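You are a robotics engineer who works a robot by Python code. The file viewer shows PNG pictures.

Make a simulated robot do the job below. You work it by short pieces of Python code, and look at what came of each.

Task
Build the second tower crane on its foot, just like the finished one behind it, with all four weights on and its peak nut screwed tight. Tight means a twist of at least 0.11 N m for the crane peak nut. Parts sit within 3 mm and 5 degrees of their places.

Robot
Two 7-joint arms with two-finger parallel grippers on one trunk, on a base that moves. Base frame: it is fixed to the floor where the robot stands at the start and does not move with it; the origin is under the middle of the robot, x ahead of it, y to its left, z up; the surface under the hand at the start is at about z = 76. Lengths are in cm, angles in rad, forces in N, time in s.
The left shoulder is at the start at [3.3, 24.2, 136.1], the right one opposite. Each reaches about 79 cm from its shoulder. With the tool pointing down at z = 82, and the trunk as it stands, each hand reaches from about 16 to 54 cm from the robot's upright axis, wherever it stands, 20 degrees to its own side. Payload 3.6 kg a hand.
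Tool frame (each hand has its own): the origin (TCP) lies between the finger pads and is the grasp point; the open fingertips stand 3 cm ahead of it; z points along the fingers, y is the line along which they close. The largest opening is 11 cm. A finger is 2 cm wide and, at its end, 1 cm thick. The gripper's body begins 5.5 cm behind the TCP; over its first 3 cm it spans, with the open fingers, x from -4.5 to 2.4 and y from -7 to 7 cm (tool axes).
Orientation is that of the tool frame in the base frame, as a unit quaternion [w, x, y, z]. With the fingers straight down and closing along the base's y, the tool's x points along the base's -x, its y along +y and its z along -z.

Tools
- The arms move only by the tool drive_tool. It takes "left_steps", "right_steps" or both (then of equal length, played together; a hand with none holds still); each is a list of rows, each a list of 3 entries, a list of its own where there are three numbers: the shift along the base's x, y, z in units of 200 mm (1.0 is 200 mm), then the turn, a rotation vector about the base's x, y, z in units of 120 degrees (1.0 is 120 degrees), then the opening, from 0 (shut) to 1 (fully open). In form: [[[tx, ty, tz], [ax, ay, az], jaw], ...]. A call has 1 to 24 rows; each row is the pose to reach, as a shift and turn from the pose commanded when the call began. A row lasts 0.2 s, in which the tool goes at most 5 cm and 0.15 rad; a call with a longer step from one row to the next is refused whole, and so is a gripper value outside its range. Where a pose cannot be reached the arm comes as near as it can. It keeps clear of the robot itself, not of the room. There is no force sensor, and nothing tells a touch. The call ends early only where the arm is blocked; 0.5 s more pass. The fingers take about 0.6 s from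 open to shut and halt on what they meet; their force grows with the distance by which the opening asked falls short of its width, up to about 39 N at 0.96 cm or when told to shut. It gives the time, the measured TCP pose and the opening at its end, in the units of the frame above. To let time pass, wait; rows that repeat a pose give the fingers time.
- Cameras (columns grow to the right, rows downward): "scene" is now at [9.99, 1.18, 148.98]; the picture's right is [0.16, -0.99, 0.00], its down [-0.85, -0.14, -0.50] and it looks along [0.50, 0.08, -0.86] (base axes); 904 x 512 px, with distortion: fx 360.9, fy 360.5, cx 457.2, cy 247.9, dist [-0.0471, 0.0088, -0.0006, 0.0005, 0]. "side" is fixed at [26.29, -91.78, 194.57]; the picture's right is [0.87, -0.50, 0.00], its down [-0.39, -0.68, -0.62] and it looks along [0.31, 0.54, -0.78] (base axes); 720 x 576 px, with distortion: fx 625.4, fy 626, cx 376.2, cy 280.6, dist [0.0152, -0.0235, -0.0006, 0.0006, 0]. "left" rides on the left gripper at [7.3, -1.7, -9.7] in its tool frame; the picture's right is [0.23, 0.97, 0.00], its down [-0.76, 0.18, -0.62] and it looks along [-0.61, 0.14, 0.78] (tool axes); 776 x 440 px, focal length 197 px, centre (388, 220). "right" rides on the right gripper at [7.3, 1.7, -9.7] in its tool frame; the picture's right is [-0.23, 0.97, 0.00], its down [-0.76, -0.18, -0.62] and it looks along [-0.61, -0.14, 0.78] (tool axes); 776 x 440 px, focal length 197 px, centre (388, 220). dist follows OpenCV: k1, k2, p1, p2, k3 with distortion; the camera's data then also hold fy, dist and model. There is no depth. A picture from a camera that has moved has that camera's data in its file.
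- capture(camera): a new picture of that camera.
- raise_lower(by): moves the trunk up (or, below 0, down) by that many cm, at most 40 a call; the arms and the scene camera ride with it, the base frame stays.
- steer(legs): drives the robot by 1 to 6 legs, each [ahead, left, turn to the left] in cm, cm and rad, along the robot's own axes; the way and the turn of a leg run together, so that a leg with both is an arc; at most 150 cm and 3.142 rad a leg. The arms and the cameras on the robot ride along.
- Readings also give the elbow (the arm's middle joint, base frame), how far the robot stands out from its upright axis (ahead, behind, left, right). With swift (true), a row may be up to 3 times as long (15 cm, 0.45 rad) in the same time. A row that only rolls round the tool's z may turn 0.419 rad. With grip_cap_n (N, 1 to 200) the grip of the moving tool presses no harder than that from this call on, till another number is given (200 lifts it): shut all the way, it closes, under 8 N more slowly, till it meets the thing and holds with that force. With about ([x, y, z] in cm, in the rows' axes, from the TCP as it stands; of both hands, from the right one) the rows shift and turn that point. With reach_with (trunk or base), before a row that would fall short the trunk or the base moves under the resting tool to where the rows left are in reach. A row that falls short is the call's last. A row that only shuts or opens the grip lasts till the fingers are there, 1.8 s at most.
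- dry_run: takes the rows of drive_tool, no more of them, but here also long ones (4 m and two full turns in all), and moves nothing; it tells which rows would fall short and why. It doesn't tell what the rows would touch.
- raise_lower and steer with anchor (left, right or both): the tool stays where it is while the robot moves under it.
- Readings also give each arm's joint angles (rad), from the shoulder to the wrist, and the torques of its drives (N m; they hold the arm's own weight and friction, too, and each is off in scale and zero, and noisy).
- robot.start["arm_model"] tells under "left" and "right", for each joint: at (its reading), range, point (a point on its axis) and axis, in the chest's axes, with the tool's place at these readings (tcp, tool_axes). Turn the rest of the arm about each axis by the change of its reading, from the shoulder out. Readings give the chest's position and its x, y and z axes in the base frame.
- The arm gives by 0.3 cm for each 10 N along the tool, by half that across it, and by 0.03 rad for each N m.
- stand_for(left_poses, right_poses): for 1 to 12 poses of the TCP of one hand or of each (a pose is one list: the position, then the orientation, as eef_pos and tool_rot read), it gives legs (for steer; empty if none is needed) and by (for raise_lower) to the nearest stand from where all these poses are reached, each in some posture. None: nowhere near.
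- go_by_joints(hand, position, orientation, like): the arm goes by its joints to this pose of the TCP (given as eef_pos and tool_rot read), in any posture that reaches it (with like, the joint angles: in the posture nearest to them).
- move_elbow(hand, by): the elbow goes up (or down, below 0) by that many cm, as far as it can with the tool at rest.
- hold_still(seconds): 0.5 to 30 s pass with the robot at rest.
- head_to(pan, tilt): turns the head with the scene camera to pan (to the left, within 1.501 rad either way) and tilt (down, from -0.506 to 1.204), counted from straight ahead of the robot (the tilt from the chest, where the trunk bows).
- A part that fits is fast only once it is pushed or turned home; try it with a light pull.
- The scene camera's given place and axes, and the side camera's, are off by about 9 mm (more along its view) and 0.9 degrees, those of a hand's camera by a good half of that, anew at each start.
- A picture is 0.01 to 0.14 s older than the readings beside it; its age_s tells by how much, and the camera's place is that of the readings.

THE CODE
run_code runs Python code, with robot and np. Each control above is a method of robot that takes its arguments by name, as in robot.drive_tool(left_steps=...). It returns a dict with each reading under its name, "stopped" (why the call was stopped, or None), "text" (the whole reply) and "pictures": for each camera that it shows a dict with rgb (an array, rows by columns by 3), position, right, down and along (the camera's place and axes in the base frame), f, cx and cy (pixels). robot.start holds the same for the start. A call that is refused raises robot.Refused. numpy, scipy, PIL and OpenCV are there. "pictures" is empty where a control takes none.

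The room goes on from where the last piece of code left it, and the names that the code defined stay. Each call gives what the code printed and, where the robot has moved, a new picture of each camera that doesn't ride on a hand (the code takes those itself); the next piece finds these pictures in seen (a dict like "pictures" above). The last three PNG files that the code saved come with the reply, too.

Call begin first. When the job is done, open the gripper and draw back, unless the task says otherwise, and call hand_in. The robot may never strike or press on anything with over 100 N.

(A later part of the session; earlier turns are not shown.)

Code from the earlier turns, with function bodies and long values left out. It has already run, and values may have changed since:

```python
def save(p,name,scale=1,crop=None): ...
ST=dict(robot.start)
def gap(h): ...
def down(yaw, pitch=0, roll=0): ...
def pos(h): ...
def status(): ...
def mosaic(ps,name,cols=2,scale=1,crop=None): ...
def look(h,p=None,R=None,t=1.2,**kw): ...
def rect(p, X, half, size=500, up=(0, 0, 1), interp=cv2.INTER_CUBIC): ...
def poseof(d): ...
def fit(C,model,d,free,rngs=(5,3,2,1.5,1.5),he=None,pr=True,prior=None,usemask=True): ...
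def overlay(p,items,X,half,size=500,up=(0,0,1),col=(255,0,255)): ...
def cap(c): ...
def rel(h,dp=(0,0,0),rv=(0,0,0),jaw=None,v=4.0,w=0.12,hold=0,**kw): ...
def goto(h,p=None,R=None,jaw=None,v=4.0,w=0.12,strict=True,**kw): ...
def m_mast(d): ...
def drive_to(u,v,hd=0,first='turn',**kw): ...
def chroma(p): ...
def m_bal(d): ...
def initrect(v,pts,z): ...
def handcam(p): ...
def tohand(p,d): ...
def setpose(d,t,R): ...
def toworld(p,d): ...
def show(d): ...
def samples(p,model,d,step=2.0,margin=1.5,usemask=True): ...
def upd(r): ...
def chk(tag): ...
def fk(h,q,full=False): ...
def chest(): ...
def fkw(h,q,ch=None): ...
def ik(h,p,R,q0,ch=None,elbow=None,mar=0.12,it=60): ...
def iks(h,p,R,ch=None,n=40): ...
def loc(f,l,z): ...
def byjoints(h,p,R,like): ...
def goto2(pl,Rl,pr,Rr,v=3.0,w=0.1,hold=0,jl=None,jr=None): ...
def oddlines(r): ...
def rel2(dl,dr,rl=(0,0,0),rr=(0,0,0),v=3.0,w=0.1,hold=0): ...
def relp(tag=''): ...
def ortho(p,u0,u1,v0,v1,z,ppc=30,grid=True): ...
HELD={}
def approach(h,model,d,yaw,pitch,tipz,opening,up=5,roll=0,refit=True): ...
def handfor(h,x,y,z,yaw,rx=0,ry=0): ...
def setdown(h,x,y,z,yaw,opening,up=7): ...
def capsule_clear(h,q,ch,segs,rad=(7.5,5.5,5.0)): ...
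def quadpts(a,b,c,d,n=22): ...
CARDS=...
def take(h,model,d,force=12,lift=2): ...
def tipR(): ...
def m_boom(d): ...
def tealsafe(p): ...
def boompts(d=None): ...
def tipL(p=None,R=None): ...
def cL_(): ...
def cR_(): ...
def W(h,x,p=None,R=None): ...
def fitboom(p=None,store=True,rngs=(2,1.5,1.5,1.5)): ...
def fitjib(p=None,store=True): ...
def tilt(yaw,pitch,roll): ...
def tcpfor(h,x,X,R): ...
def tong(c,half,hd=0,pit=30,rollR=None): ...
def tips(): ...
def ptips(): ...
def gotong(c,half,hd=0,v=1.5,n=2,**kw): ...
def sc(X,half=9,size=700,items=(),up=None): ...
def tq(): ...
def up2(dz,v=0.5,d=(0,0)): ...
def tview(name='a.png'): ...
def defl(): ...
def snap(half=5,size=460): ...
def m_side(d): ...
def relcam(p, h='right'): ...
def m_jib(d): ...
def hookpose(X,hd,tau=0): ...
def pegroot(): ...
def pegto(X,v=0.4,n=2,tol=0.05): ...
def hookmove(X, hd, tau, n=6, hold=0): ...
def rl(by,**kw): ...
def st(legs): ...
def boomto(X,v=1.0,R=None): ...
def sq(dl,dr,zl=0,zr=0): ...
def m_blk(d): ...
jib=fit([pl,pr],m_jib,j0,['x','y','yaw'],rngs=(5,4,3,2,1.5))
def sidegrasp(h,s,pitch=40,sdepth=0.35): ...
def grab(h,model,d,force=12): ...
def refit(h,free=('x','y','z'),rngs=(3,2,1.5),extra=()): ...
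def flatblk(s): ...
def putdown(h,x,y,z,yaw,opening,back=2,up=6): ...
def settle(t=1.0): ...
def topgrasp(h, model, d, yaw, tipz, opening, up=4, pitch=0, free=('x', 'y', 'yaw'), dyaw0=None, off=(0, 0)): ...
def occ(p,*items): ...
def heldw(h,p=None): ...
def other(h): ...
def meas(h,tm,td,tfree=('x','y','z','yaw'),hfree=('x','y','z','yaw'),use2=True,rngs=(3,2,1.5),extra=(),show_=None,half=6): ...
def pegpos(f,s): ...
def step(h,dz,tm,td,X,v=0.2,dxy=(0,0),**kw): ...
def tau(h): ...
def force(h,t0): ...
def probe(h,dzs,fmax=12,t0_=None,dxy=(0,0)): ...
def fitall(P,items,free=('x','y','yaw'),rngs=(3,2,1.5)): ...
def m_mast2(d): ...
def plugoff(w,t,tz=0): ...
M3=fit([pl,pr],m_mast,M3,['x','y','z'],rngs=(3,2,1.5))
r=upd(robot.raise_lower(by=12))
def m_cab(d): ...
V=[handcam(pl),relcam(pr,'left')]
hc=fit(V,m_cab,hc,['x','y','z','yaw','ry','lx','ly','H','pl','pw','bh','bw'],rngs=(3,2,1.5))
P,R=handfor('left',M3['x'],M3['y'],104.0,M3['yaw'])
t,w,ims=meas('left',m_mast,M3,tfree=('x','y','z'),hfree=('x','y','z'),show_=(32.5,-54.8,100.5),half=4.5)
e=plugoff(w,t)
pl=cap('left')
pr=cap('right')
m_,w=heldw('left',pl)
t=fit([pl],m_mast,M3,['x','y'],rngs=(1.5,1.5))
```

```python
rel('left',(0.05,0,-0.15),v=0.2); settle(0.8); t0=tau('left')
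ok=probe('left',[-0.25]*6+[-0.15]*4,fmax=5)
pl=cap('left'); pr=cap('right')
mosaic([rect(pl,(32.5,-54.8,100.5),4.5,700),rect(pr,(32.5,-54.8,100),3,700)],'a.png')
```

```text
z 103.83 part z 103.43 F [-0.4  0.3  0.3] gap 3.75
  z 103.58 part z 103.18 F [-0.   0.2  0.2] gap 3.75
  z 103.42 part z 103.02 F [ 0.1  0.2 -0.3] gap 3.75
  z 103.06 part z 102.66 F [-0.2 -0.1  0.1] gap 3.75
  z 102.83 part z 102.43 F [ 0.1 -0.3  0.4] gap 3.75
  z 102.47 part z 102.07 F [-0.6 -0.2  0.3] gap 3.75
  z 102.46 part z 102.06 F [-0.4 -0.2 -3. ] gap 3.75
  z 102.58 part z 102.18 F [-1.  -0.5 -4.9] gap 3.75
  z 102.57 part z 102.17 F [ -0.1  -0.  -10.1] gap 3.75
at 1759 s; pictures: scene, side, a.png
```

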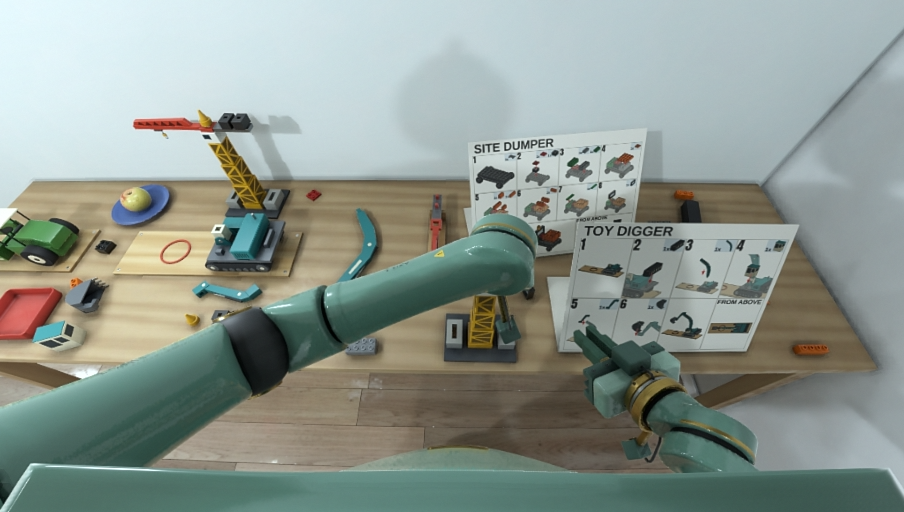

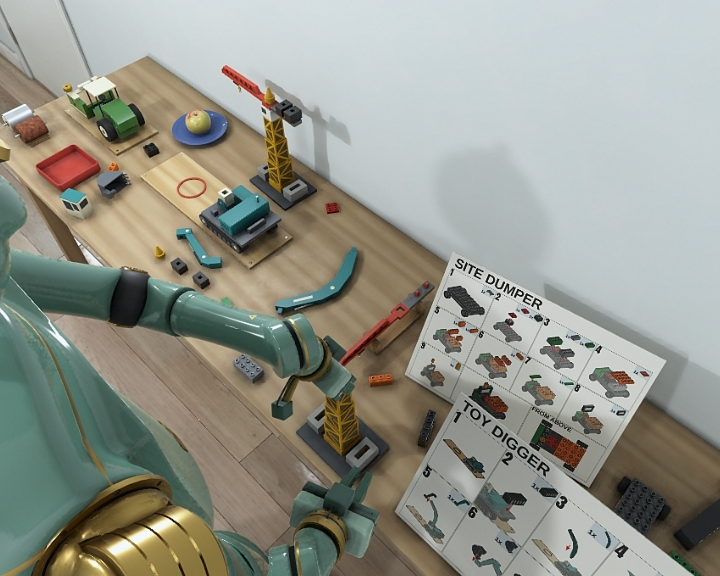

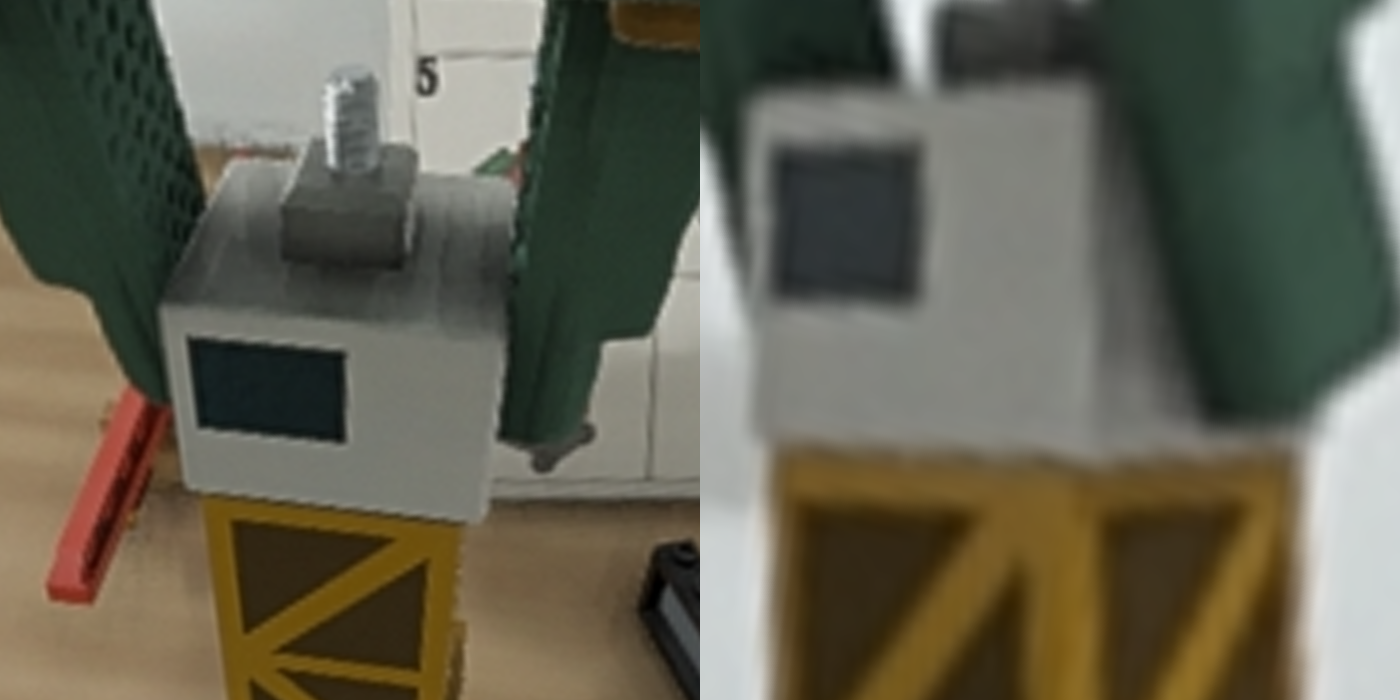

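```python
probe('left',[0.3],fmax=30); rel('left',jaw=5.4/11,hold=3); settle(0.5); m_,CB=heldw('left'); del HELD['left']
rel('left',(-0.5,0,3),v=1); settle(1.0); pa=cap('left'); rel('left',(-2,0,4),v=1.5); settle(1.0)
pl=cap('left'); pr=cap('right')
CB={**CB,'x':32.54,'y':-54.78,'z':102.05,'rx':0,'ry':0}
CB=fit([pa,pl,pr],m_cab,CB,['x','y','z','yaw'],rngs=(3,2,1.5))
mosaic([rect(pa,(32.5,-54.8,103.3),1.8,600),overlay(pl,[(m_cab,CB)],(32.5,-54.8,101.5),4,600),overlay(pr,[(m_cab,CB)],(32.5,-54.8,101.5),4,600)],'a.png',cols=3)
print(CARDS.shape if hasattr(CARDS,'shape') else CARDS)
```

```text
z 102.58 part z 102.18 F [ 0.8 -1.2 -4.3] gap 3.75
{'x': 32.515, 'y': -54.829, 'z': 102.19, 'yaw': -1.439} n 395 med [0.28 0.23 0.37]
(1168, 3)
at 1766 s; pictures: scene, side, a.png
```

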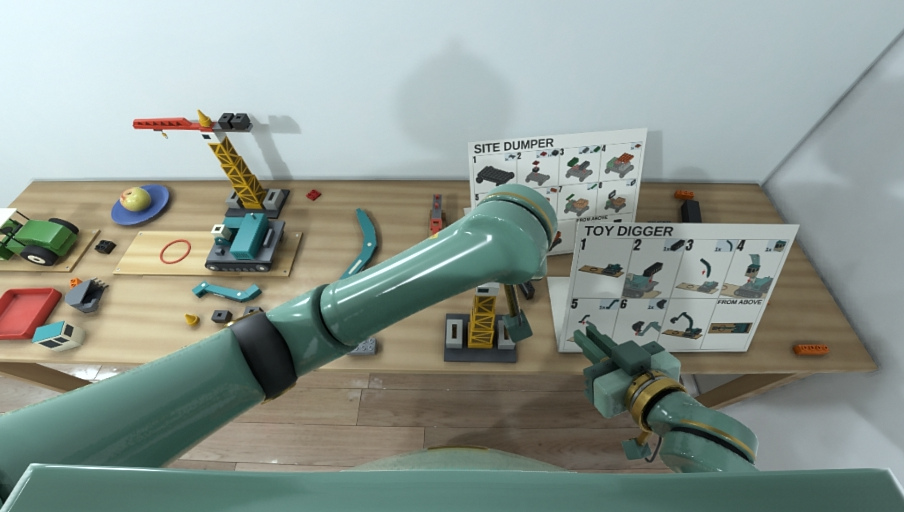

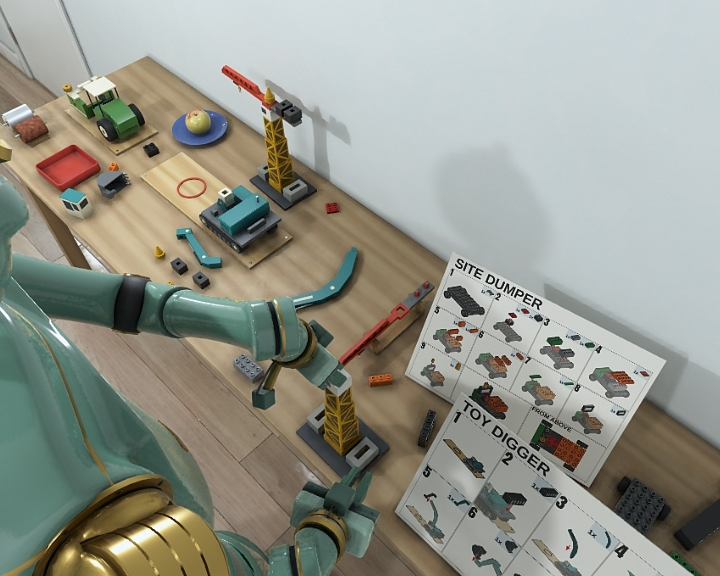

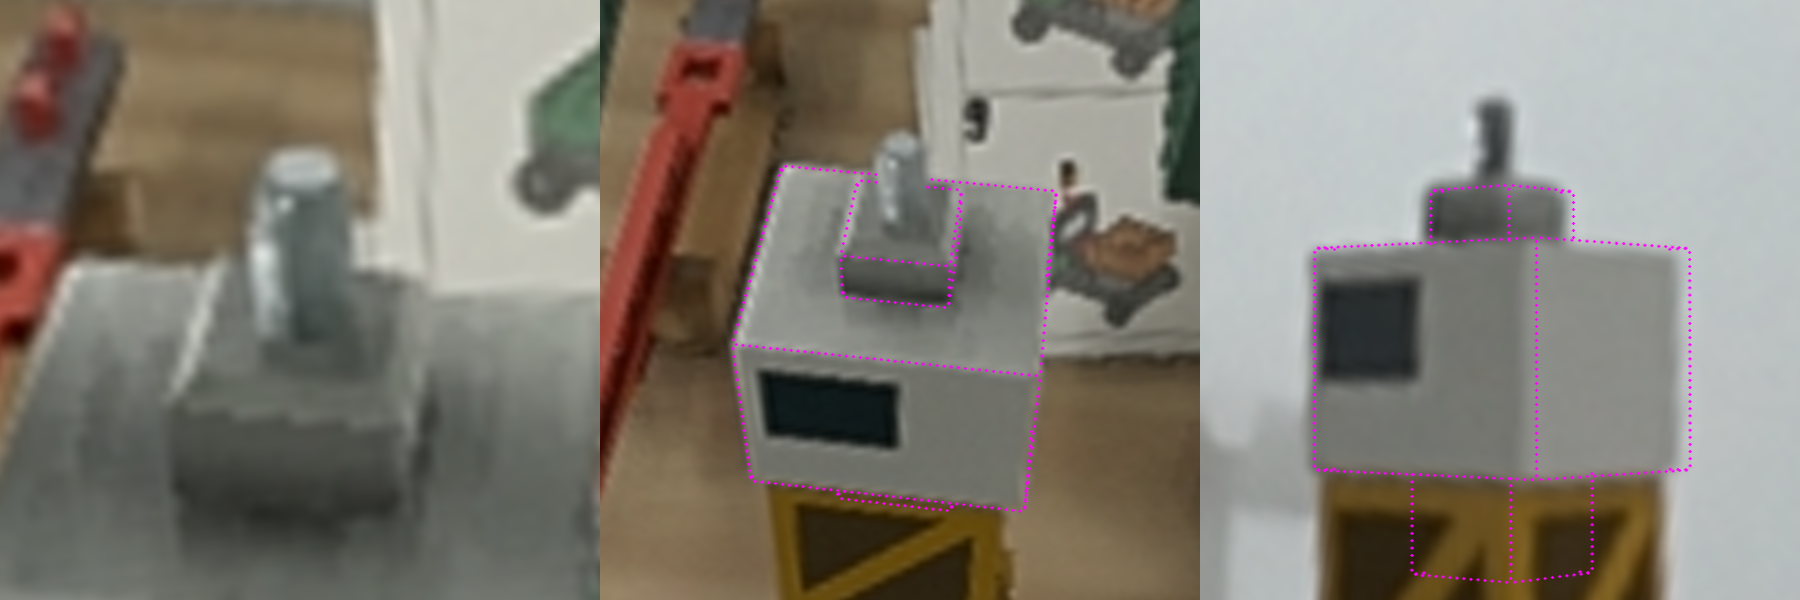

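```python
status()
```

```text
t 1765.9 robot [ -7.69  -49.881   0.189] chest [ -7.246 -50.174 140.34 ] travel [-51.8, 24.5]
left [ 29.562 -54.86  109.27 ] z [ 0.373 -0.006 -0.928] y [0.02  1.    0.002] gap 5.32 elbow [ 14.227 -29.227 116.08 ] q [0.661, -0.017, -1.107, 1.794, 1.189, -2.457, 2.105]
right [ 21.278 -70.052 102.06 ] z [ 0.797  0.289 -0.531] y [-0.342  0.94  -0.002] gap 1.05 elbow [-19.425 -87.923 116.   ] q [-0.621, 0.471, -0.23, 2.283, 0.168, -0.62, 0.403]
at 1766 s; pictures: none, as the robot has not moved
```

```python
goto('left',(29.5,-54.8,112),v=2)
goto('left',(36,-36,110),down(0,22),v=3)
status()
s=cap('scene'); save(s,'a.png',1.6)
s2=cap('side'); save(s2,'b.png',1.6)
```

```text
t 1768.6 robot [ -7.687 -49.872   0.189] chest [ -7.205 -50.04  140.49 ] travel [-51.8, 24.5]
left [ 36.01  -36.096 109.98 ] z [ 0.375 -0.006 -0.927] y [ 0.007  1.    -0.003] gap 5.32 elbow [ 12.793 -14.316 117.62 ] q [0.614, 0.449, -0.805, 1.984, 1.262, -2.218, 1.684]
right [ 21.278 -70.021 102.06 ] z [ 0.797  0.289 -0.531] y [-0.342  0.94  -0.002] gap 1.05 elbow [-19.425 -87.923 116.   ] q [-0.621, 0.471, -0.23, 2.281, 0.168, -0.618, 0.403]
at 1769 s; pictures: scene, side, a.png, b.png
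```

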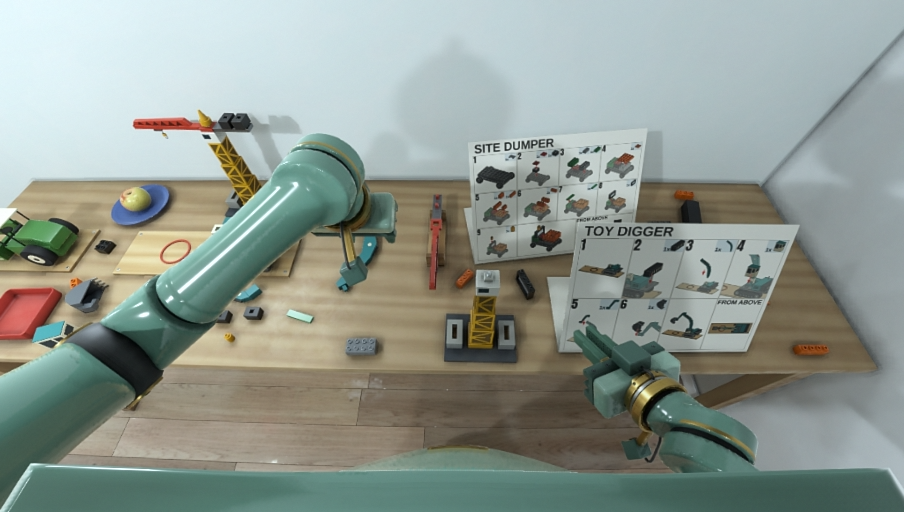

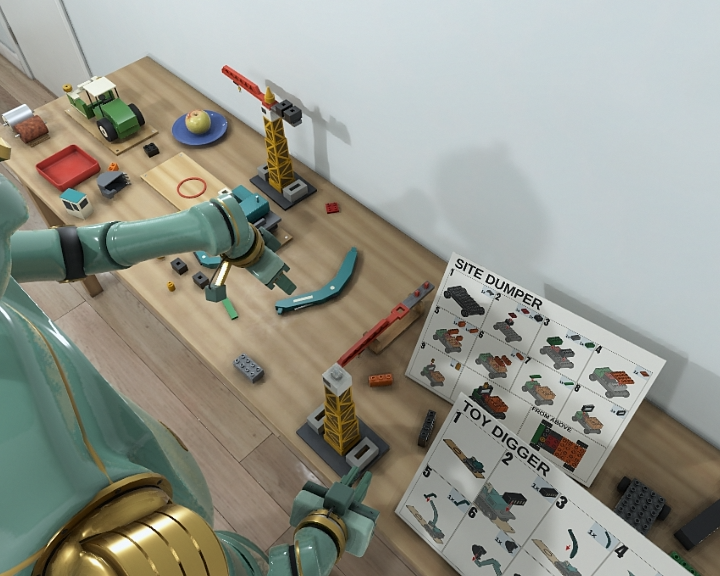

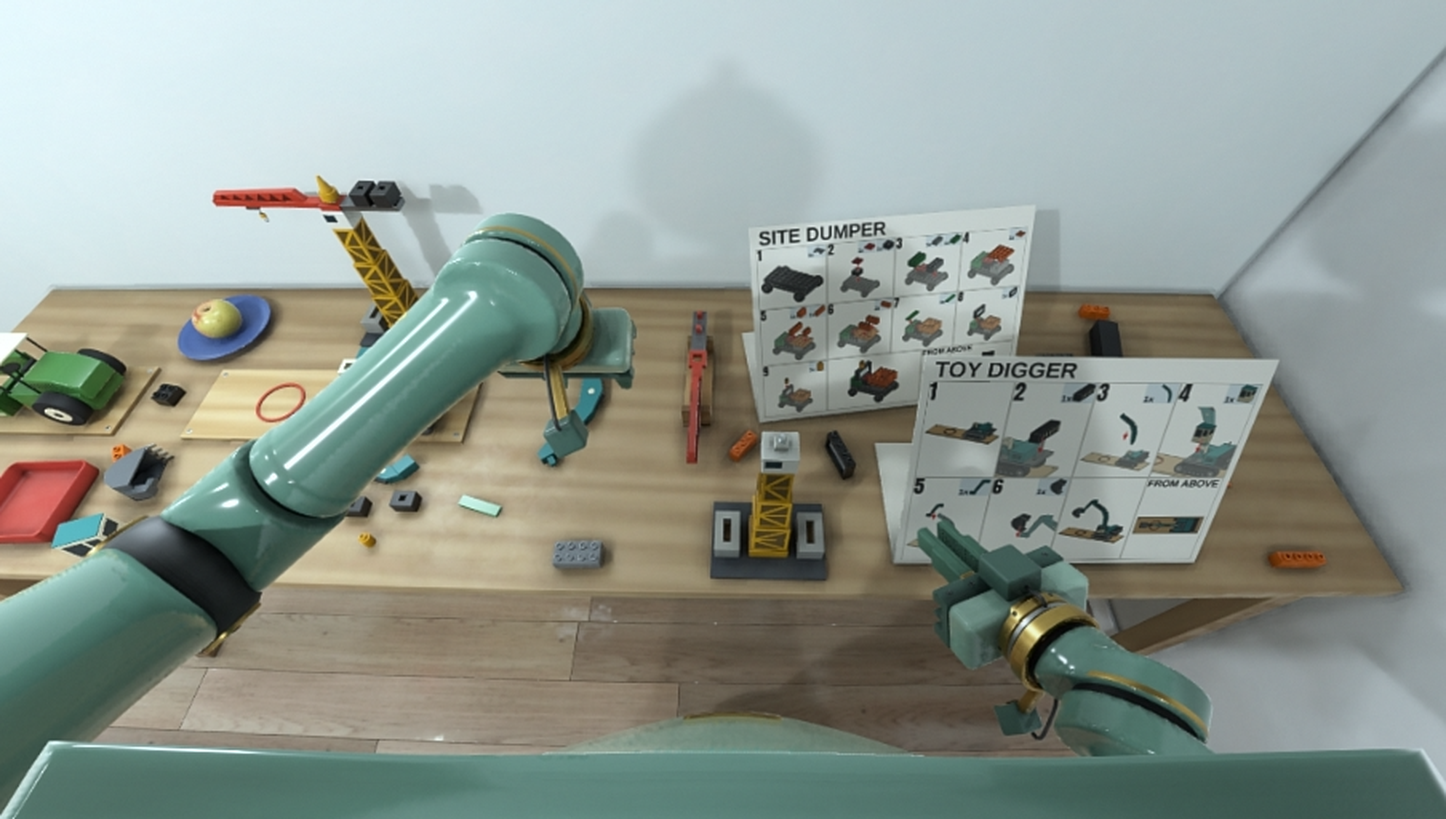

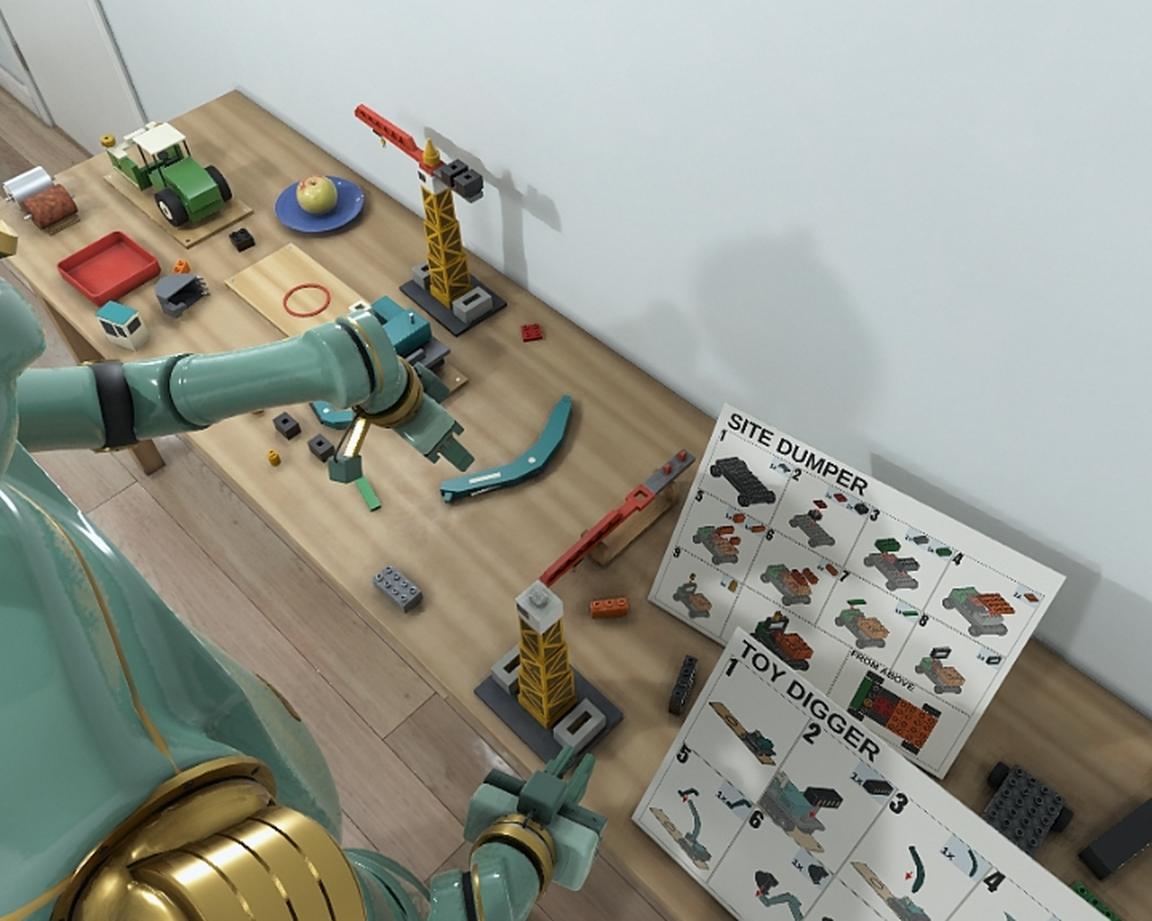

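```python
goto('right',(17,-75,99),down(10,30),v=3)
r=upd(robot.raise_lower(by=-12)); print(oddlines(r)); status()
goto('right',loc(21,-28,86),down(10,15),v=3)
status()
# plan the left grasp
def clear(h,p,R,segs,q0=None,ch=None):
    q,e,pts=ik(h,p,R,ST[h+'_joint angles'] if q0 is None else q0,ch); c,_=capsule_clear(h,q,ch,segs); return np.round(q,2),round(e,2),c,pts[3]
TOWER=np.array([(32.5+a,-54.8+b,z) for a in(-2,2) for b in(-2,2) for z in np.linspace(77,104.2,15)])
c0,Rc=chest()
for du,dv in[(6,0),(6,5),(6,10),(4,10)]:
    ch=(c0+[du,dv,0],Rc)
    for pit in(20,25,30):
        R=down(-1,pit); P=np.array([57.4,-43.9,79.9])-3*R[:,2]
        print(du,dv,pit,clear('left',P,R,TOWER,ch=ch),clear('left',P,R,CARDS,ch=ch)[2])
```

```text
[]
t 1772.0 robot [ -7.69  -49.881   0.189] chest [ -5.409 -50.15  128.52 ] travel [-39.8, 36.5]
left [ 35.777 -35.899  97.95 ] z [ 0.369 -0.002 -0.929] y [ 0.005  1.    -0.001] gap 5.32 elbow [ 14.999 -11.581 107.87 ] q [0.738, 0.543, -0.942, 2.056, 1.314, -2.169, 1.801]
right [ 17.   -75.05  87.07] z [ 0.492  0.088 -0.866] y [-0.173  0.985  0.002] gap 1.05 elbow [-19.332 -86.968 104.58 ] q [-0.623, 0.429, -0.113, 2.398, 0.497, -1.316, 0.609]
t 1773.1 robot [ -7.687 -49.872   0.189] chest [ -5.358 -50.155 128.51 ] travel [-39.8, 36.5]
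left [ 35.9   -35.978  98.05 ] z [ 0.369 -0.003 -0.929] y [ 0.007  1.    -0.   ] gap 5.32 elbow [ 15.346 -11.918 107.5  ] q [0.738, 0.541, -0.942, 2.054, 1.312, -2.168, 1.798]
right [ 13.461 -77.701  85.97 ] z [ 0.257  0.046 -0.965] y [-0.175  0.985  0.   ] gap 1.05 elbow [-18.607 -88.633 104.97 ] q [-0.613, 0.482, -0.056, 2.403, 0.77, -1.653, 0.716]
6 0 20 (array([ 0.91,  0.  , -1.03,  0.78,  0.84, -1.28,  1.08]), np.float64(0.0), array([17.6, 10.6, 12.8,  9.9]), array([ 26.774, -28.342, 108.704])) [36.9 10.1  5.8  1.5]
6 0 25 (array([ 0.87,  0.05, -1.05,  0.89,  0.73, -1.25,  1.15]), np.float64(0.0), array([19. ,  9.9, 11.3,  9.1]), array([ 25.806, -26.93 , 107.456])) [38.  11.2  6.3  1.9]
6 0 30 (array([ 0.83,  0.09, -1.08,  0.98,  0.62, -1.2 ,  1.23]), np.float64(0.0), array([20.2,  9.1, 10. ,  8.4]), array([ 24.956, -25.808, 106.528])) [38.9 12.3  6.8  2.4]
6 5 20 (array([ 0.99, -0.18, -1.08,  0.52,  0.82, -1.18,  1.06]), np.float64(0.01), array([17.5, 10.5, 12.8,  9.9]), array([ 27.301, -28.904, 110.941])) [37.  10.1  5.8  1.5]
6 5 25 (array([ 0.92, -0.11, -1.11,  0.7 ,  0.71, -1.18,  1.18]), np.float64(0.01), array([19.2, 10. , 11.3,  9.1]), array([ 26.496, -26.838, 109.098])) [38.1 11.2  6.3  1.9]
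6 5 30 (array([ 0.88, -0.06, -1.14,  0.8 ,  0.6 , -1.16,  1.27]), np.float64(0.0), array([20.5,  9.2, 10. ,  8.4]), array([ 25.758, -25.48 , 107.869])) [39.  12.3  6.8  2.4]
6 10 20 (array([ 1.11, -0.28, -1.57,  0.38,  1.19, -1.02,  1.14]), np.float64(1.29), array([19.7, 11. , 12.4,  9.6]), array([ 27.569, -27.384, 113.429])) [38.5 11.7  7.1  2.7]
6 10 25 (array([ 1.08, -0.28, -1.57,  0.4 ,  1.06, -0.98,  1.23]), np.float64(0.5), array([19.5, 10.1, 11.2,  9. ]), array([ 27.203, -27.384, 112.832])) [38.6 11.8  6.8  2.4]
6 10 30 (array([ 0.96, -0.27, -1.2 ,  0.48,  0.59, -1.03,  1.25]), np.float64(0.01), array([19.6,  9.1, 10. ,  8.4]), array([ 25.907, -26.923, 110.65 ])) [39.  12.3  6.9  2.4]
4 10 20 (array([ 1.06, -0.17, -1.39,  0.55,  1.  , -1.13,  1.22]), np.float64(8.87), array([22.6, 11.5, 12.2,  9.9]), array([ 25.822, -27.316, 113.807])) [41.  14.1  9.7  5.3]
4 10 25 (array([ 1.09, -0.28, -1.57,  0.37,  1.07, -0.92,  1.17]), np.float64(1.71), array([19.9, 10. , 10.9,  8.8]), array([ 25.399, -27.384, 113.148])) [40.1 13.3  8.1  3.7]
4 10 30 (array([ 1.07, -0.28, -1.57,  0.39,  0.92, -0.89,  1.26]), np.float64(1.02), array([19.8,  9.1,  9.9,  8.3]), array([ 24.997, -27.385, 112.51 ])) [40.2 13.4  7.9  3.5]
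at 1773 s; pictures: scene, side
```

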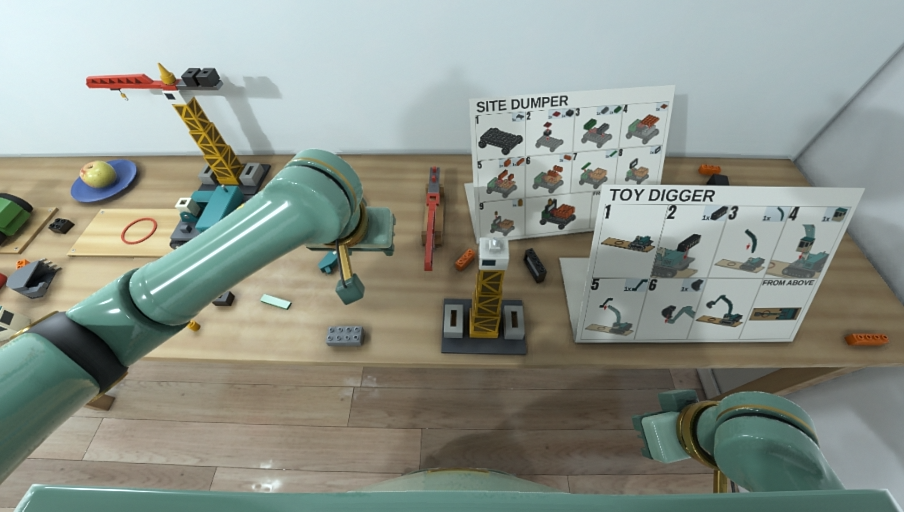

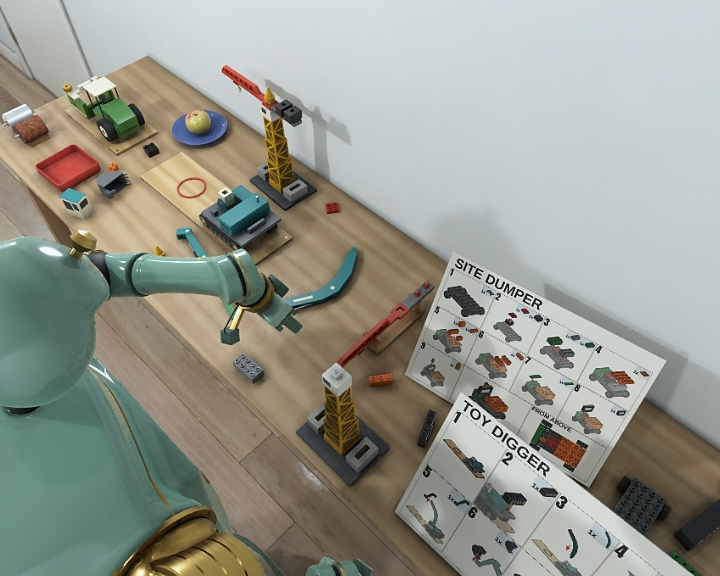

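```python
drive_to(-1.5,-49,0)
R=down(-1,22); P=np.array([57.4,-43.9,79.9])-3*R[:,2]
goto('left',(48,-39,93),R,jaw=4.5/11,v=3)
p=look('left',P+[-1,1,6],R,v=2)
status()
jib=fit([p],m_jib,jib,['x','y','yaw'],rngs=(4,3,2,1.5))
save(p,'a.png',1.8); save(overlay(p,[(m_jib,jib)],(59,-44,80),9,900,up=(1,0,0)),'b.png')
```

```text
robot at [ -1.806 -49.516  -0.098]
t 1779.2 robot [ -1.828 -49.519  -0.098] chest [  0.877 -49.29  128.35 ] travel [-39.8, 36.5]
left [ 55.409 -42.623  88.81 ] z [ 0.378 -0.011 -0.926] y [ 0.021  1.    -0.003] gap 4.46 elbow [ 26.726 -22.957 108.12 ] q [0.897, 0.143, -1.023, 1.166, 0.925, -1.557, 1.276]
right [ 19.609 -76.914  85.86 ] z [ 0.257  0.046 -0.965] y [-0.175  0.985  0.   ] gap 1.05 elbow [-12.276 -87.902 104.91 ] q [-0.611, 0.482, -0.056, 2.403, 0.77, -1.655, 0.716]
{'x': 61.426, 'y': -44.028, 'yaw': 179.607} n 504 med [0.23]
at 1779 s; pictures: scene, side, a.png, b.png
```

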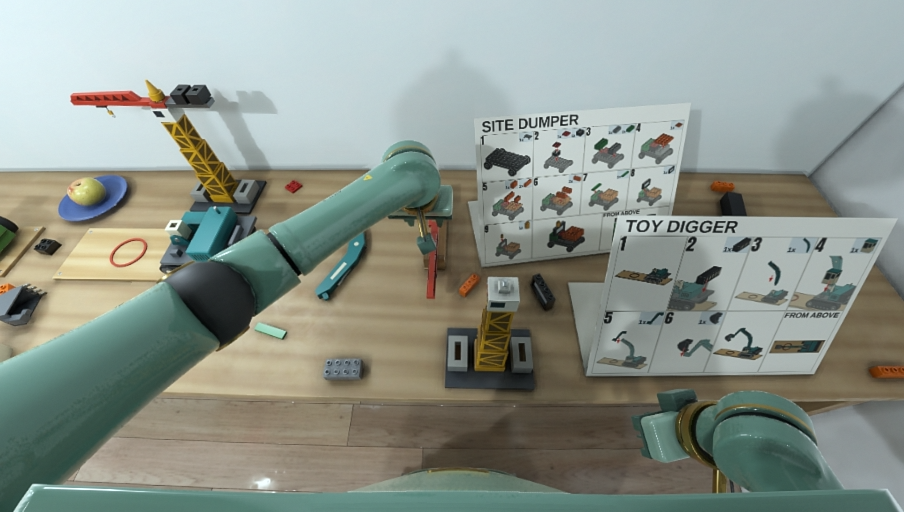

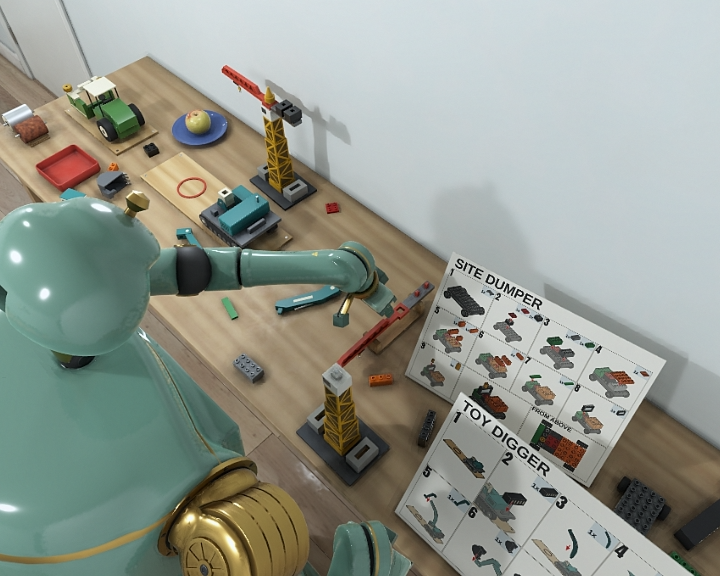

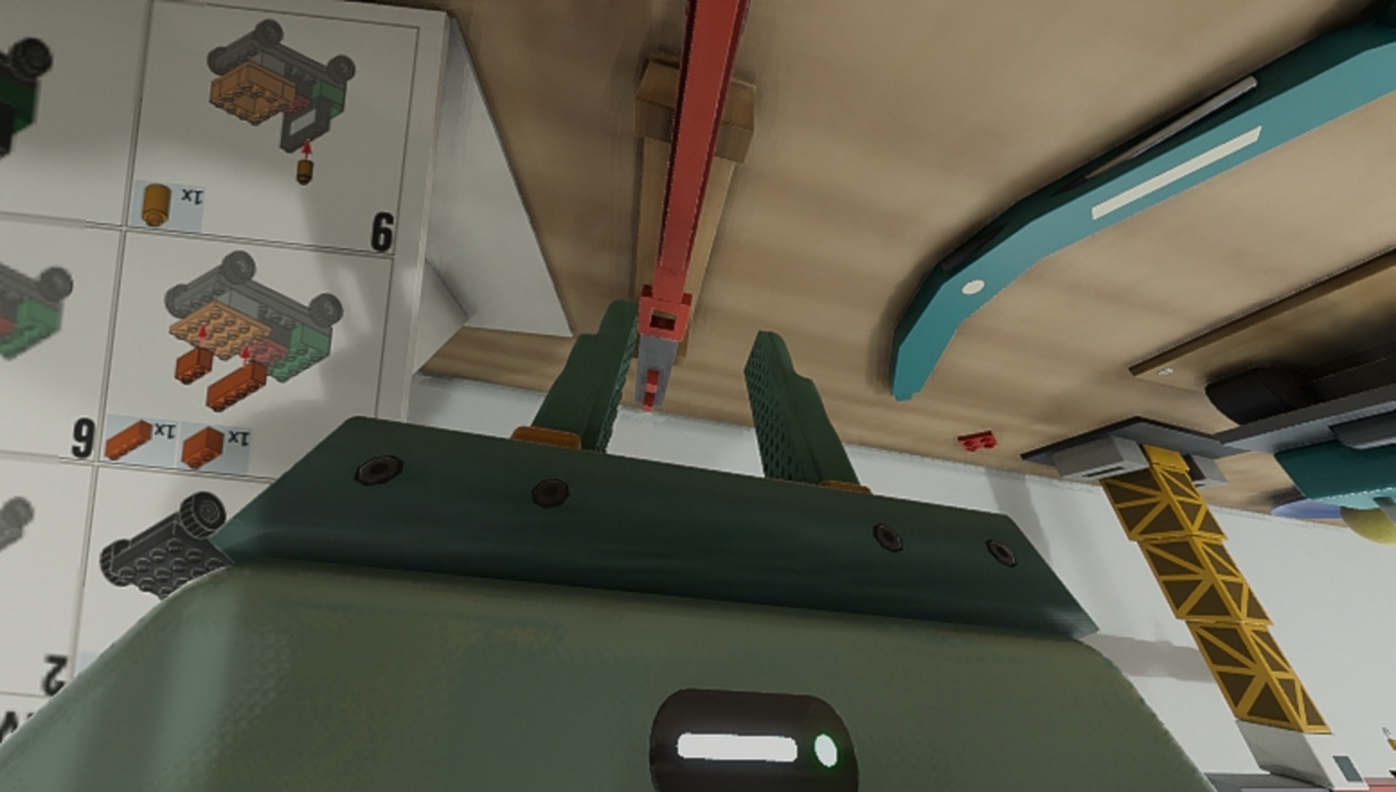

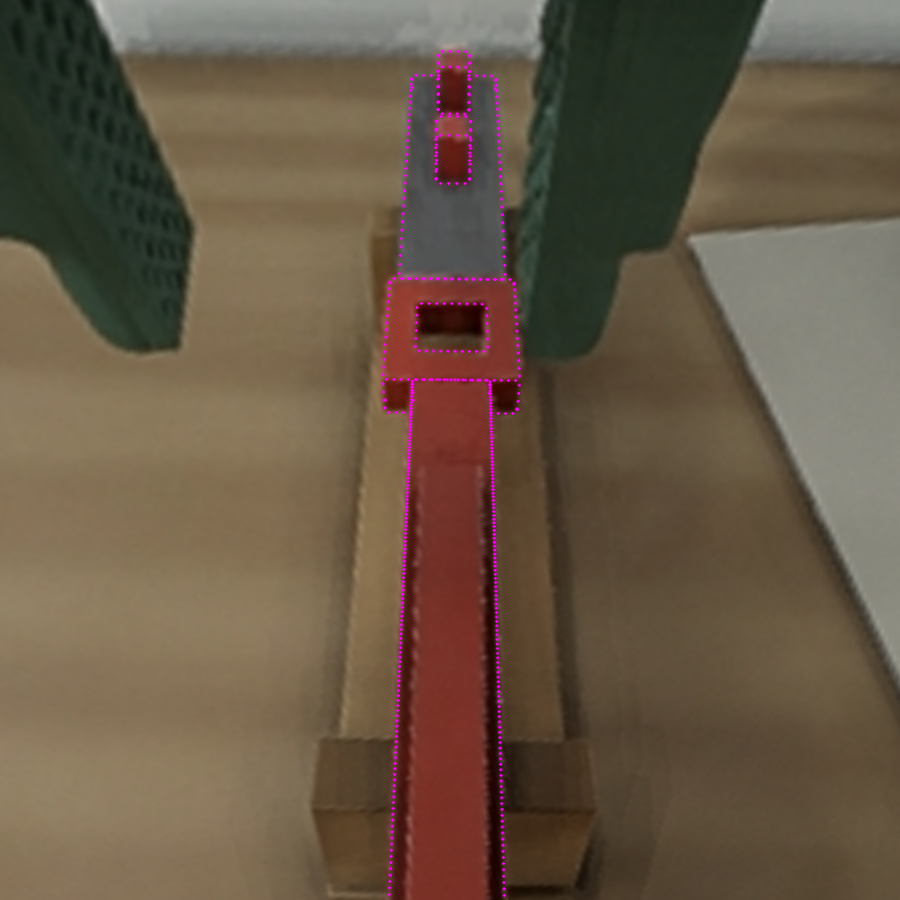

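```python
def jibgrasp(d,x=3.7,tipz=79.15,pit=22):
    t,Rj=poseof(d); R=down(d['yaw']-180,pit); tip=t+Rj@[x,0,0]; tip[2]=tipz; return tip-3*R[:,2],R
P,R=jibgrasp(jib)
p=look('left',P+[0,0,3],R,jaw=3.6/11,v=1.5); jib=fit([p],m_jib,jib,['x','y','yaw'],rngs=(3,2,1.5))
P,R=jibgrasp(jib); goto('left',P,R,v=1); settle(0.6); e=P-pos('left'); print(e)
if abs(e).max()>0.08: rel('left',e,v=0.5)
p=look('left'); jib2=fit([p],m_jib,jib,['x','y','yaw'],rngs=(3,2,1.5)); print(tohand(p,jib2)['y'],tohand(p,jib2)['yaw'])
save(overlay(p,[(m_jib,jib2)],(59,-44,80),7,900,up=(1,0,0)),'b.png'); status()
```

```text
{'x': 61.345, 'y': -44.057, 'yaw': 179.772} n 1069 med [0.27]
[0.152 0.029 0.022]
{'x': 61.346, 'y': -44.037, 'yaw': 179.585} n 129 med [0.29]
0.08133145825648744 -179.9148943806304
t 1784.9 robot [ -1.828 -49.519  -0.098] chest [  0.877 -49.29  128.35 ] travel [-39.8, 36.5]
left [ 56.533 -44.148  82.01 ] z [ 0.371 -0.001 -0.929] y [0.008 1.    0.002] gap 3.56 elbow [ 27.09  -28.161 108.67 ] q [0.915, -0.021, -1.075, 0.75, 0.799, -1.227, 1.115]
right [ 19.612 -76.904  85.86 ] z [ 0.257  0.044 -0.965] y [-0.171  0.985 -0.001] gap 1.05 elbow [-12.276 -87.902 104.91 ] q [-0.611, 0.482, -0.056, 2.403, 0.77, -1.655, 0.716]
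at 1785 s; pictures: scene, side, b.png
```

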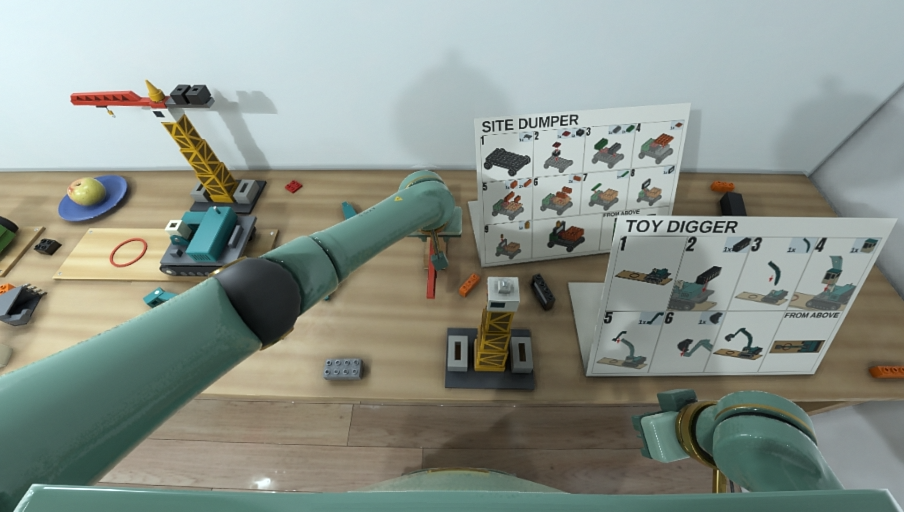

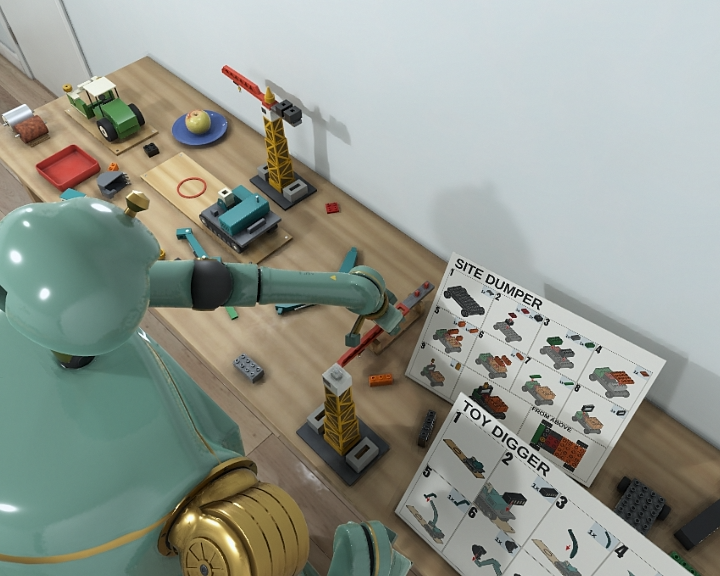

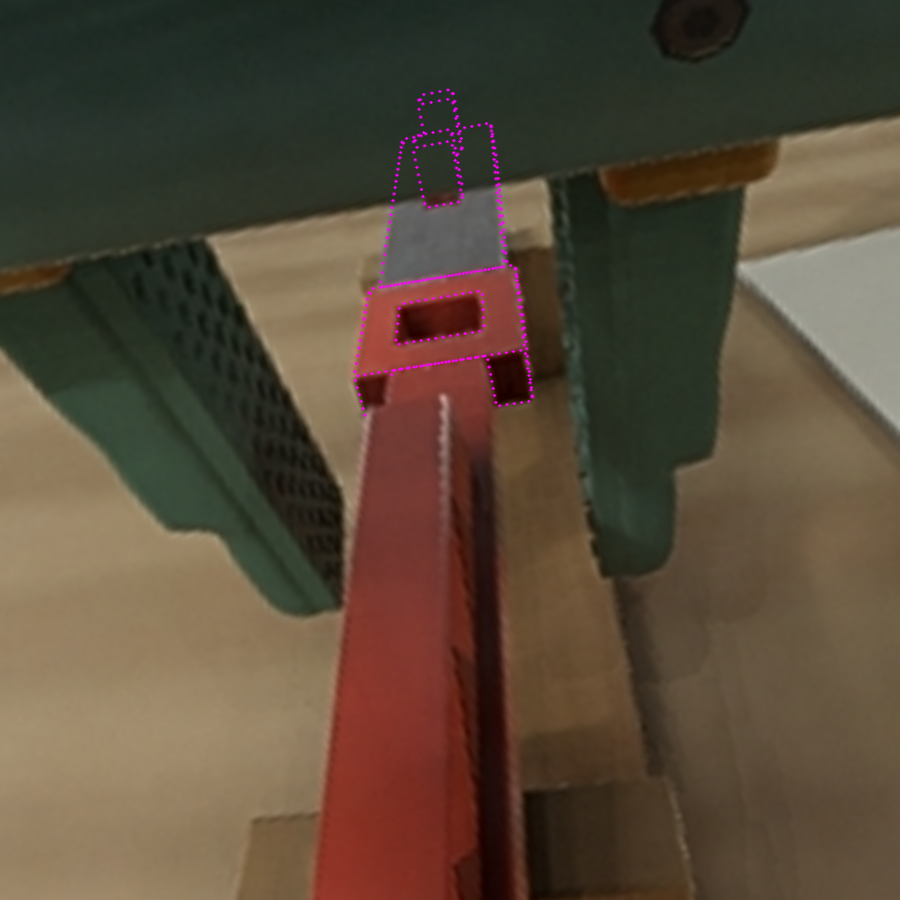

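```python
p=grab('left',m_jib,jib2,force=30); show(HELD['left'][1])
rel('left',(0,0,2),v=0.6); settle(); p=refit('left',('x','y','z','ry','yaw'))
save(overlay(p,[heldw('left',p)],poseof(heldw('left',p)[1])[0],7,900,up=(1,0,0)),'b.png')
save(sc((57,-44,82),14,900,items=[heldw('left')]),'a.png'); print(gap('left'))
```

```text
gap 1.5
{'x': 4.066, 'y': 0.0, 'z': -2.727, 'yaw': -180.0, 'rx': -0.0, 'ry': 22.167}
{'x': 4.066, 'y': 0.0, 'z': -2.727, 'yaw': -180.0, 'rx': -0.0, 'ry': 22.167}
{'x': 4.028, 'y': -0.053, 'z': -2.629, 'ry': 23.487, 'yaw': -179.151} n 63 med [0.13]
1.5
at 1789 s; pictures: scene, side, b.png, a.png
```

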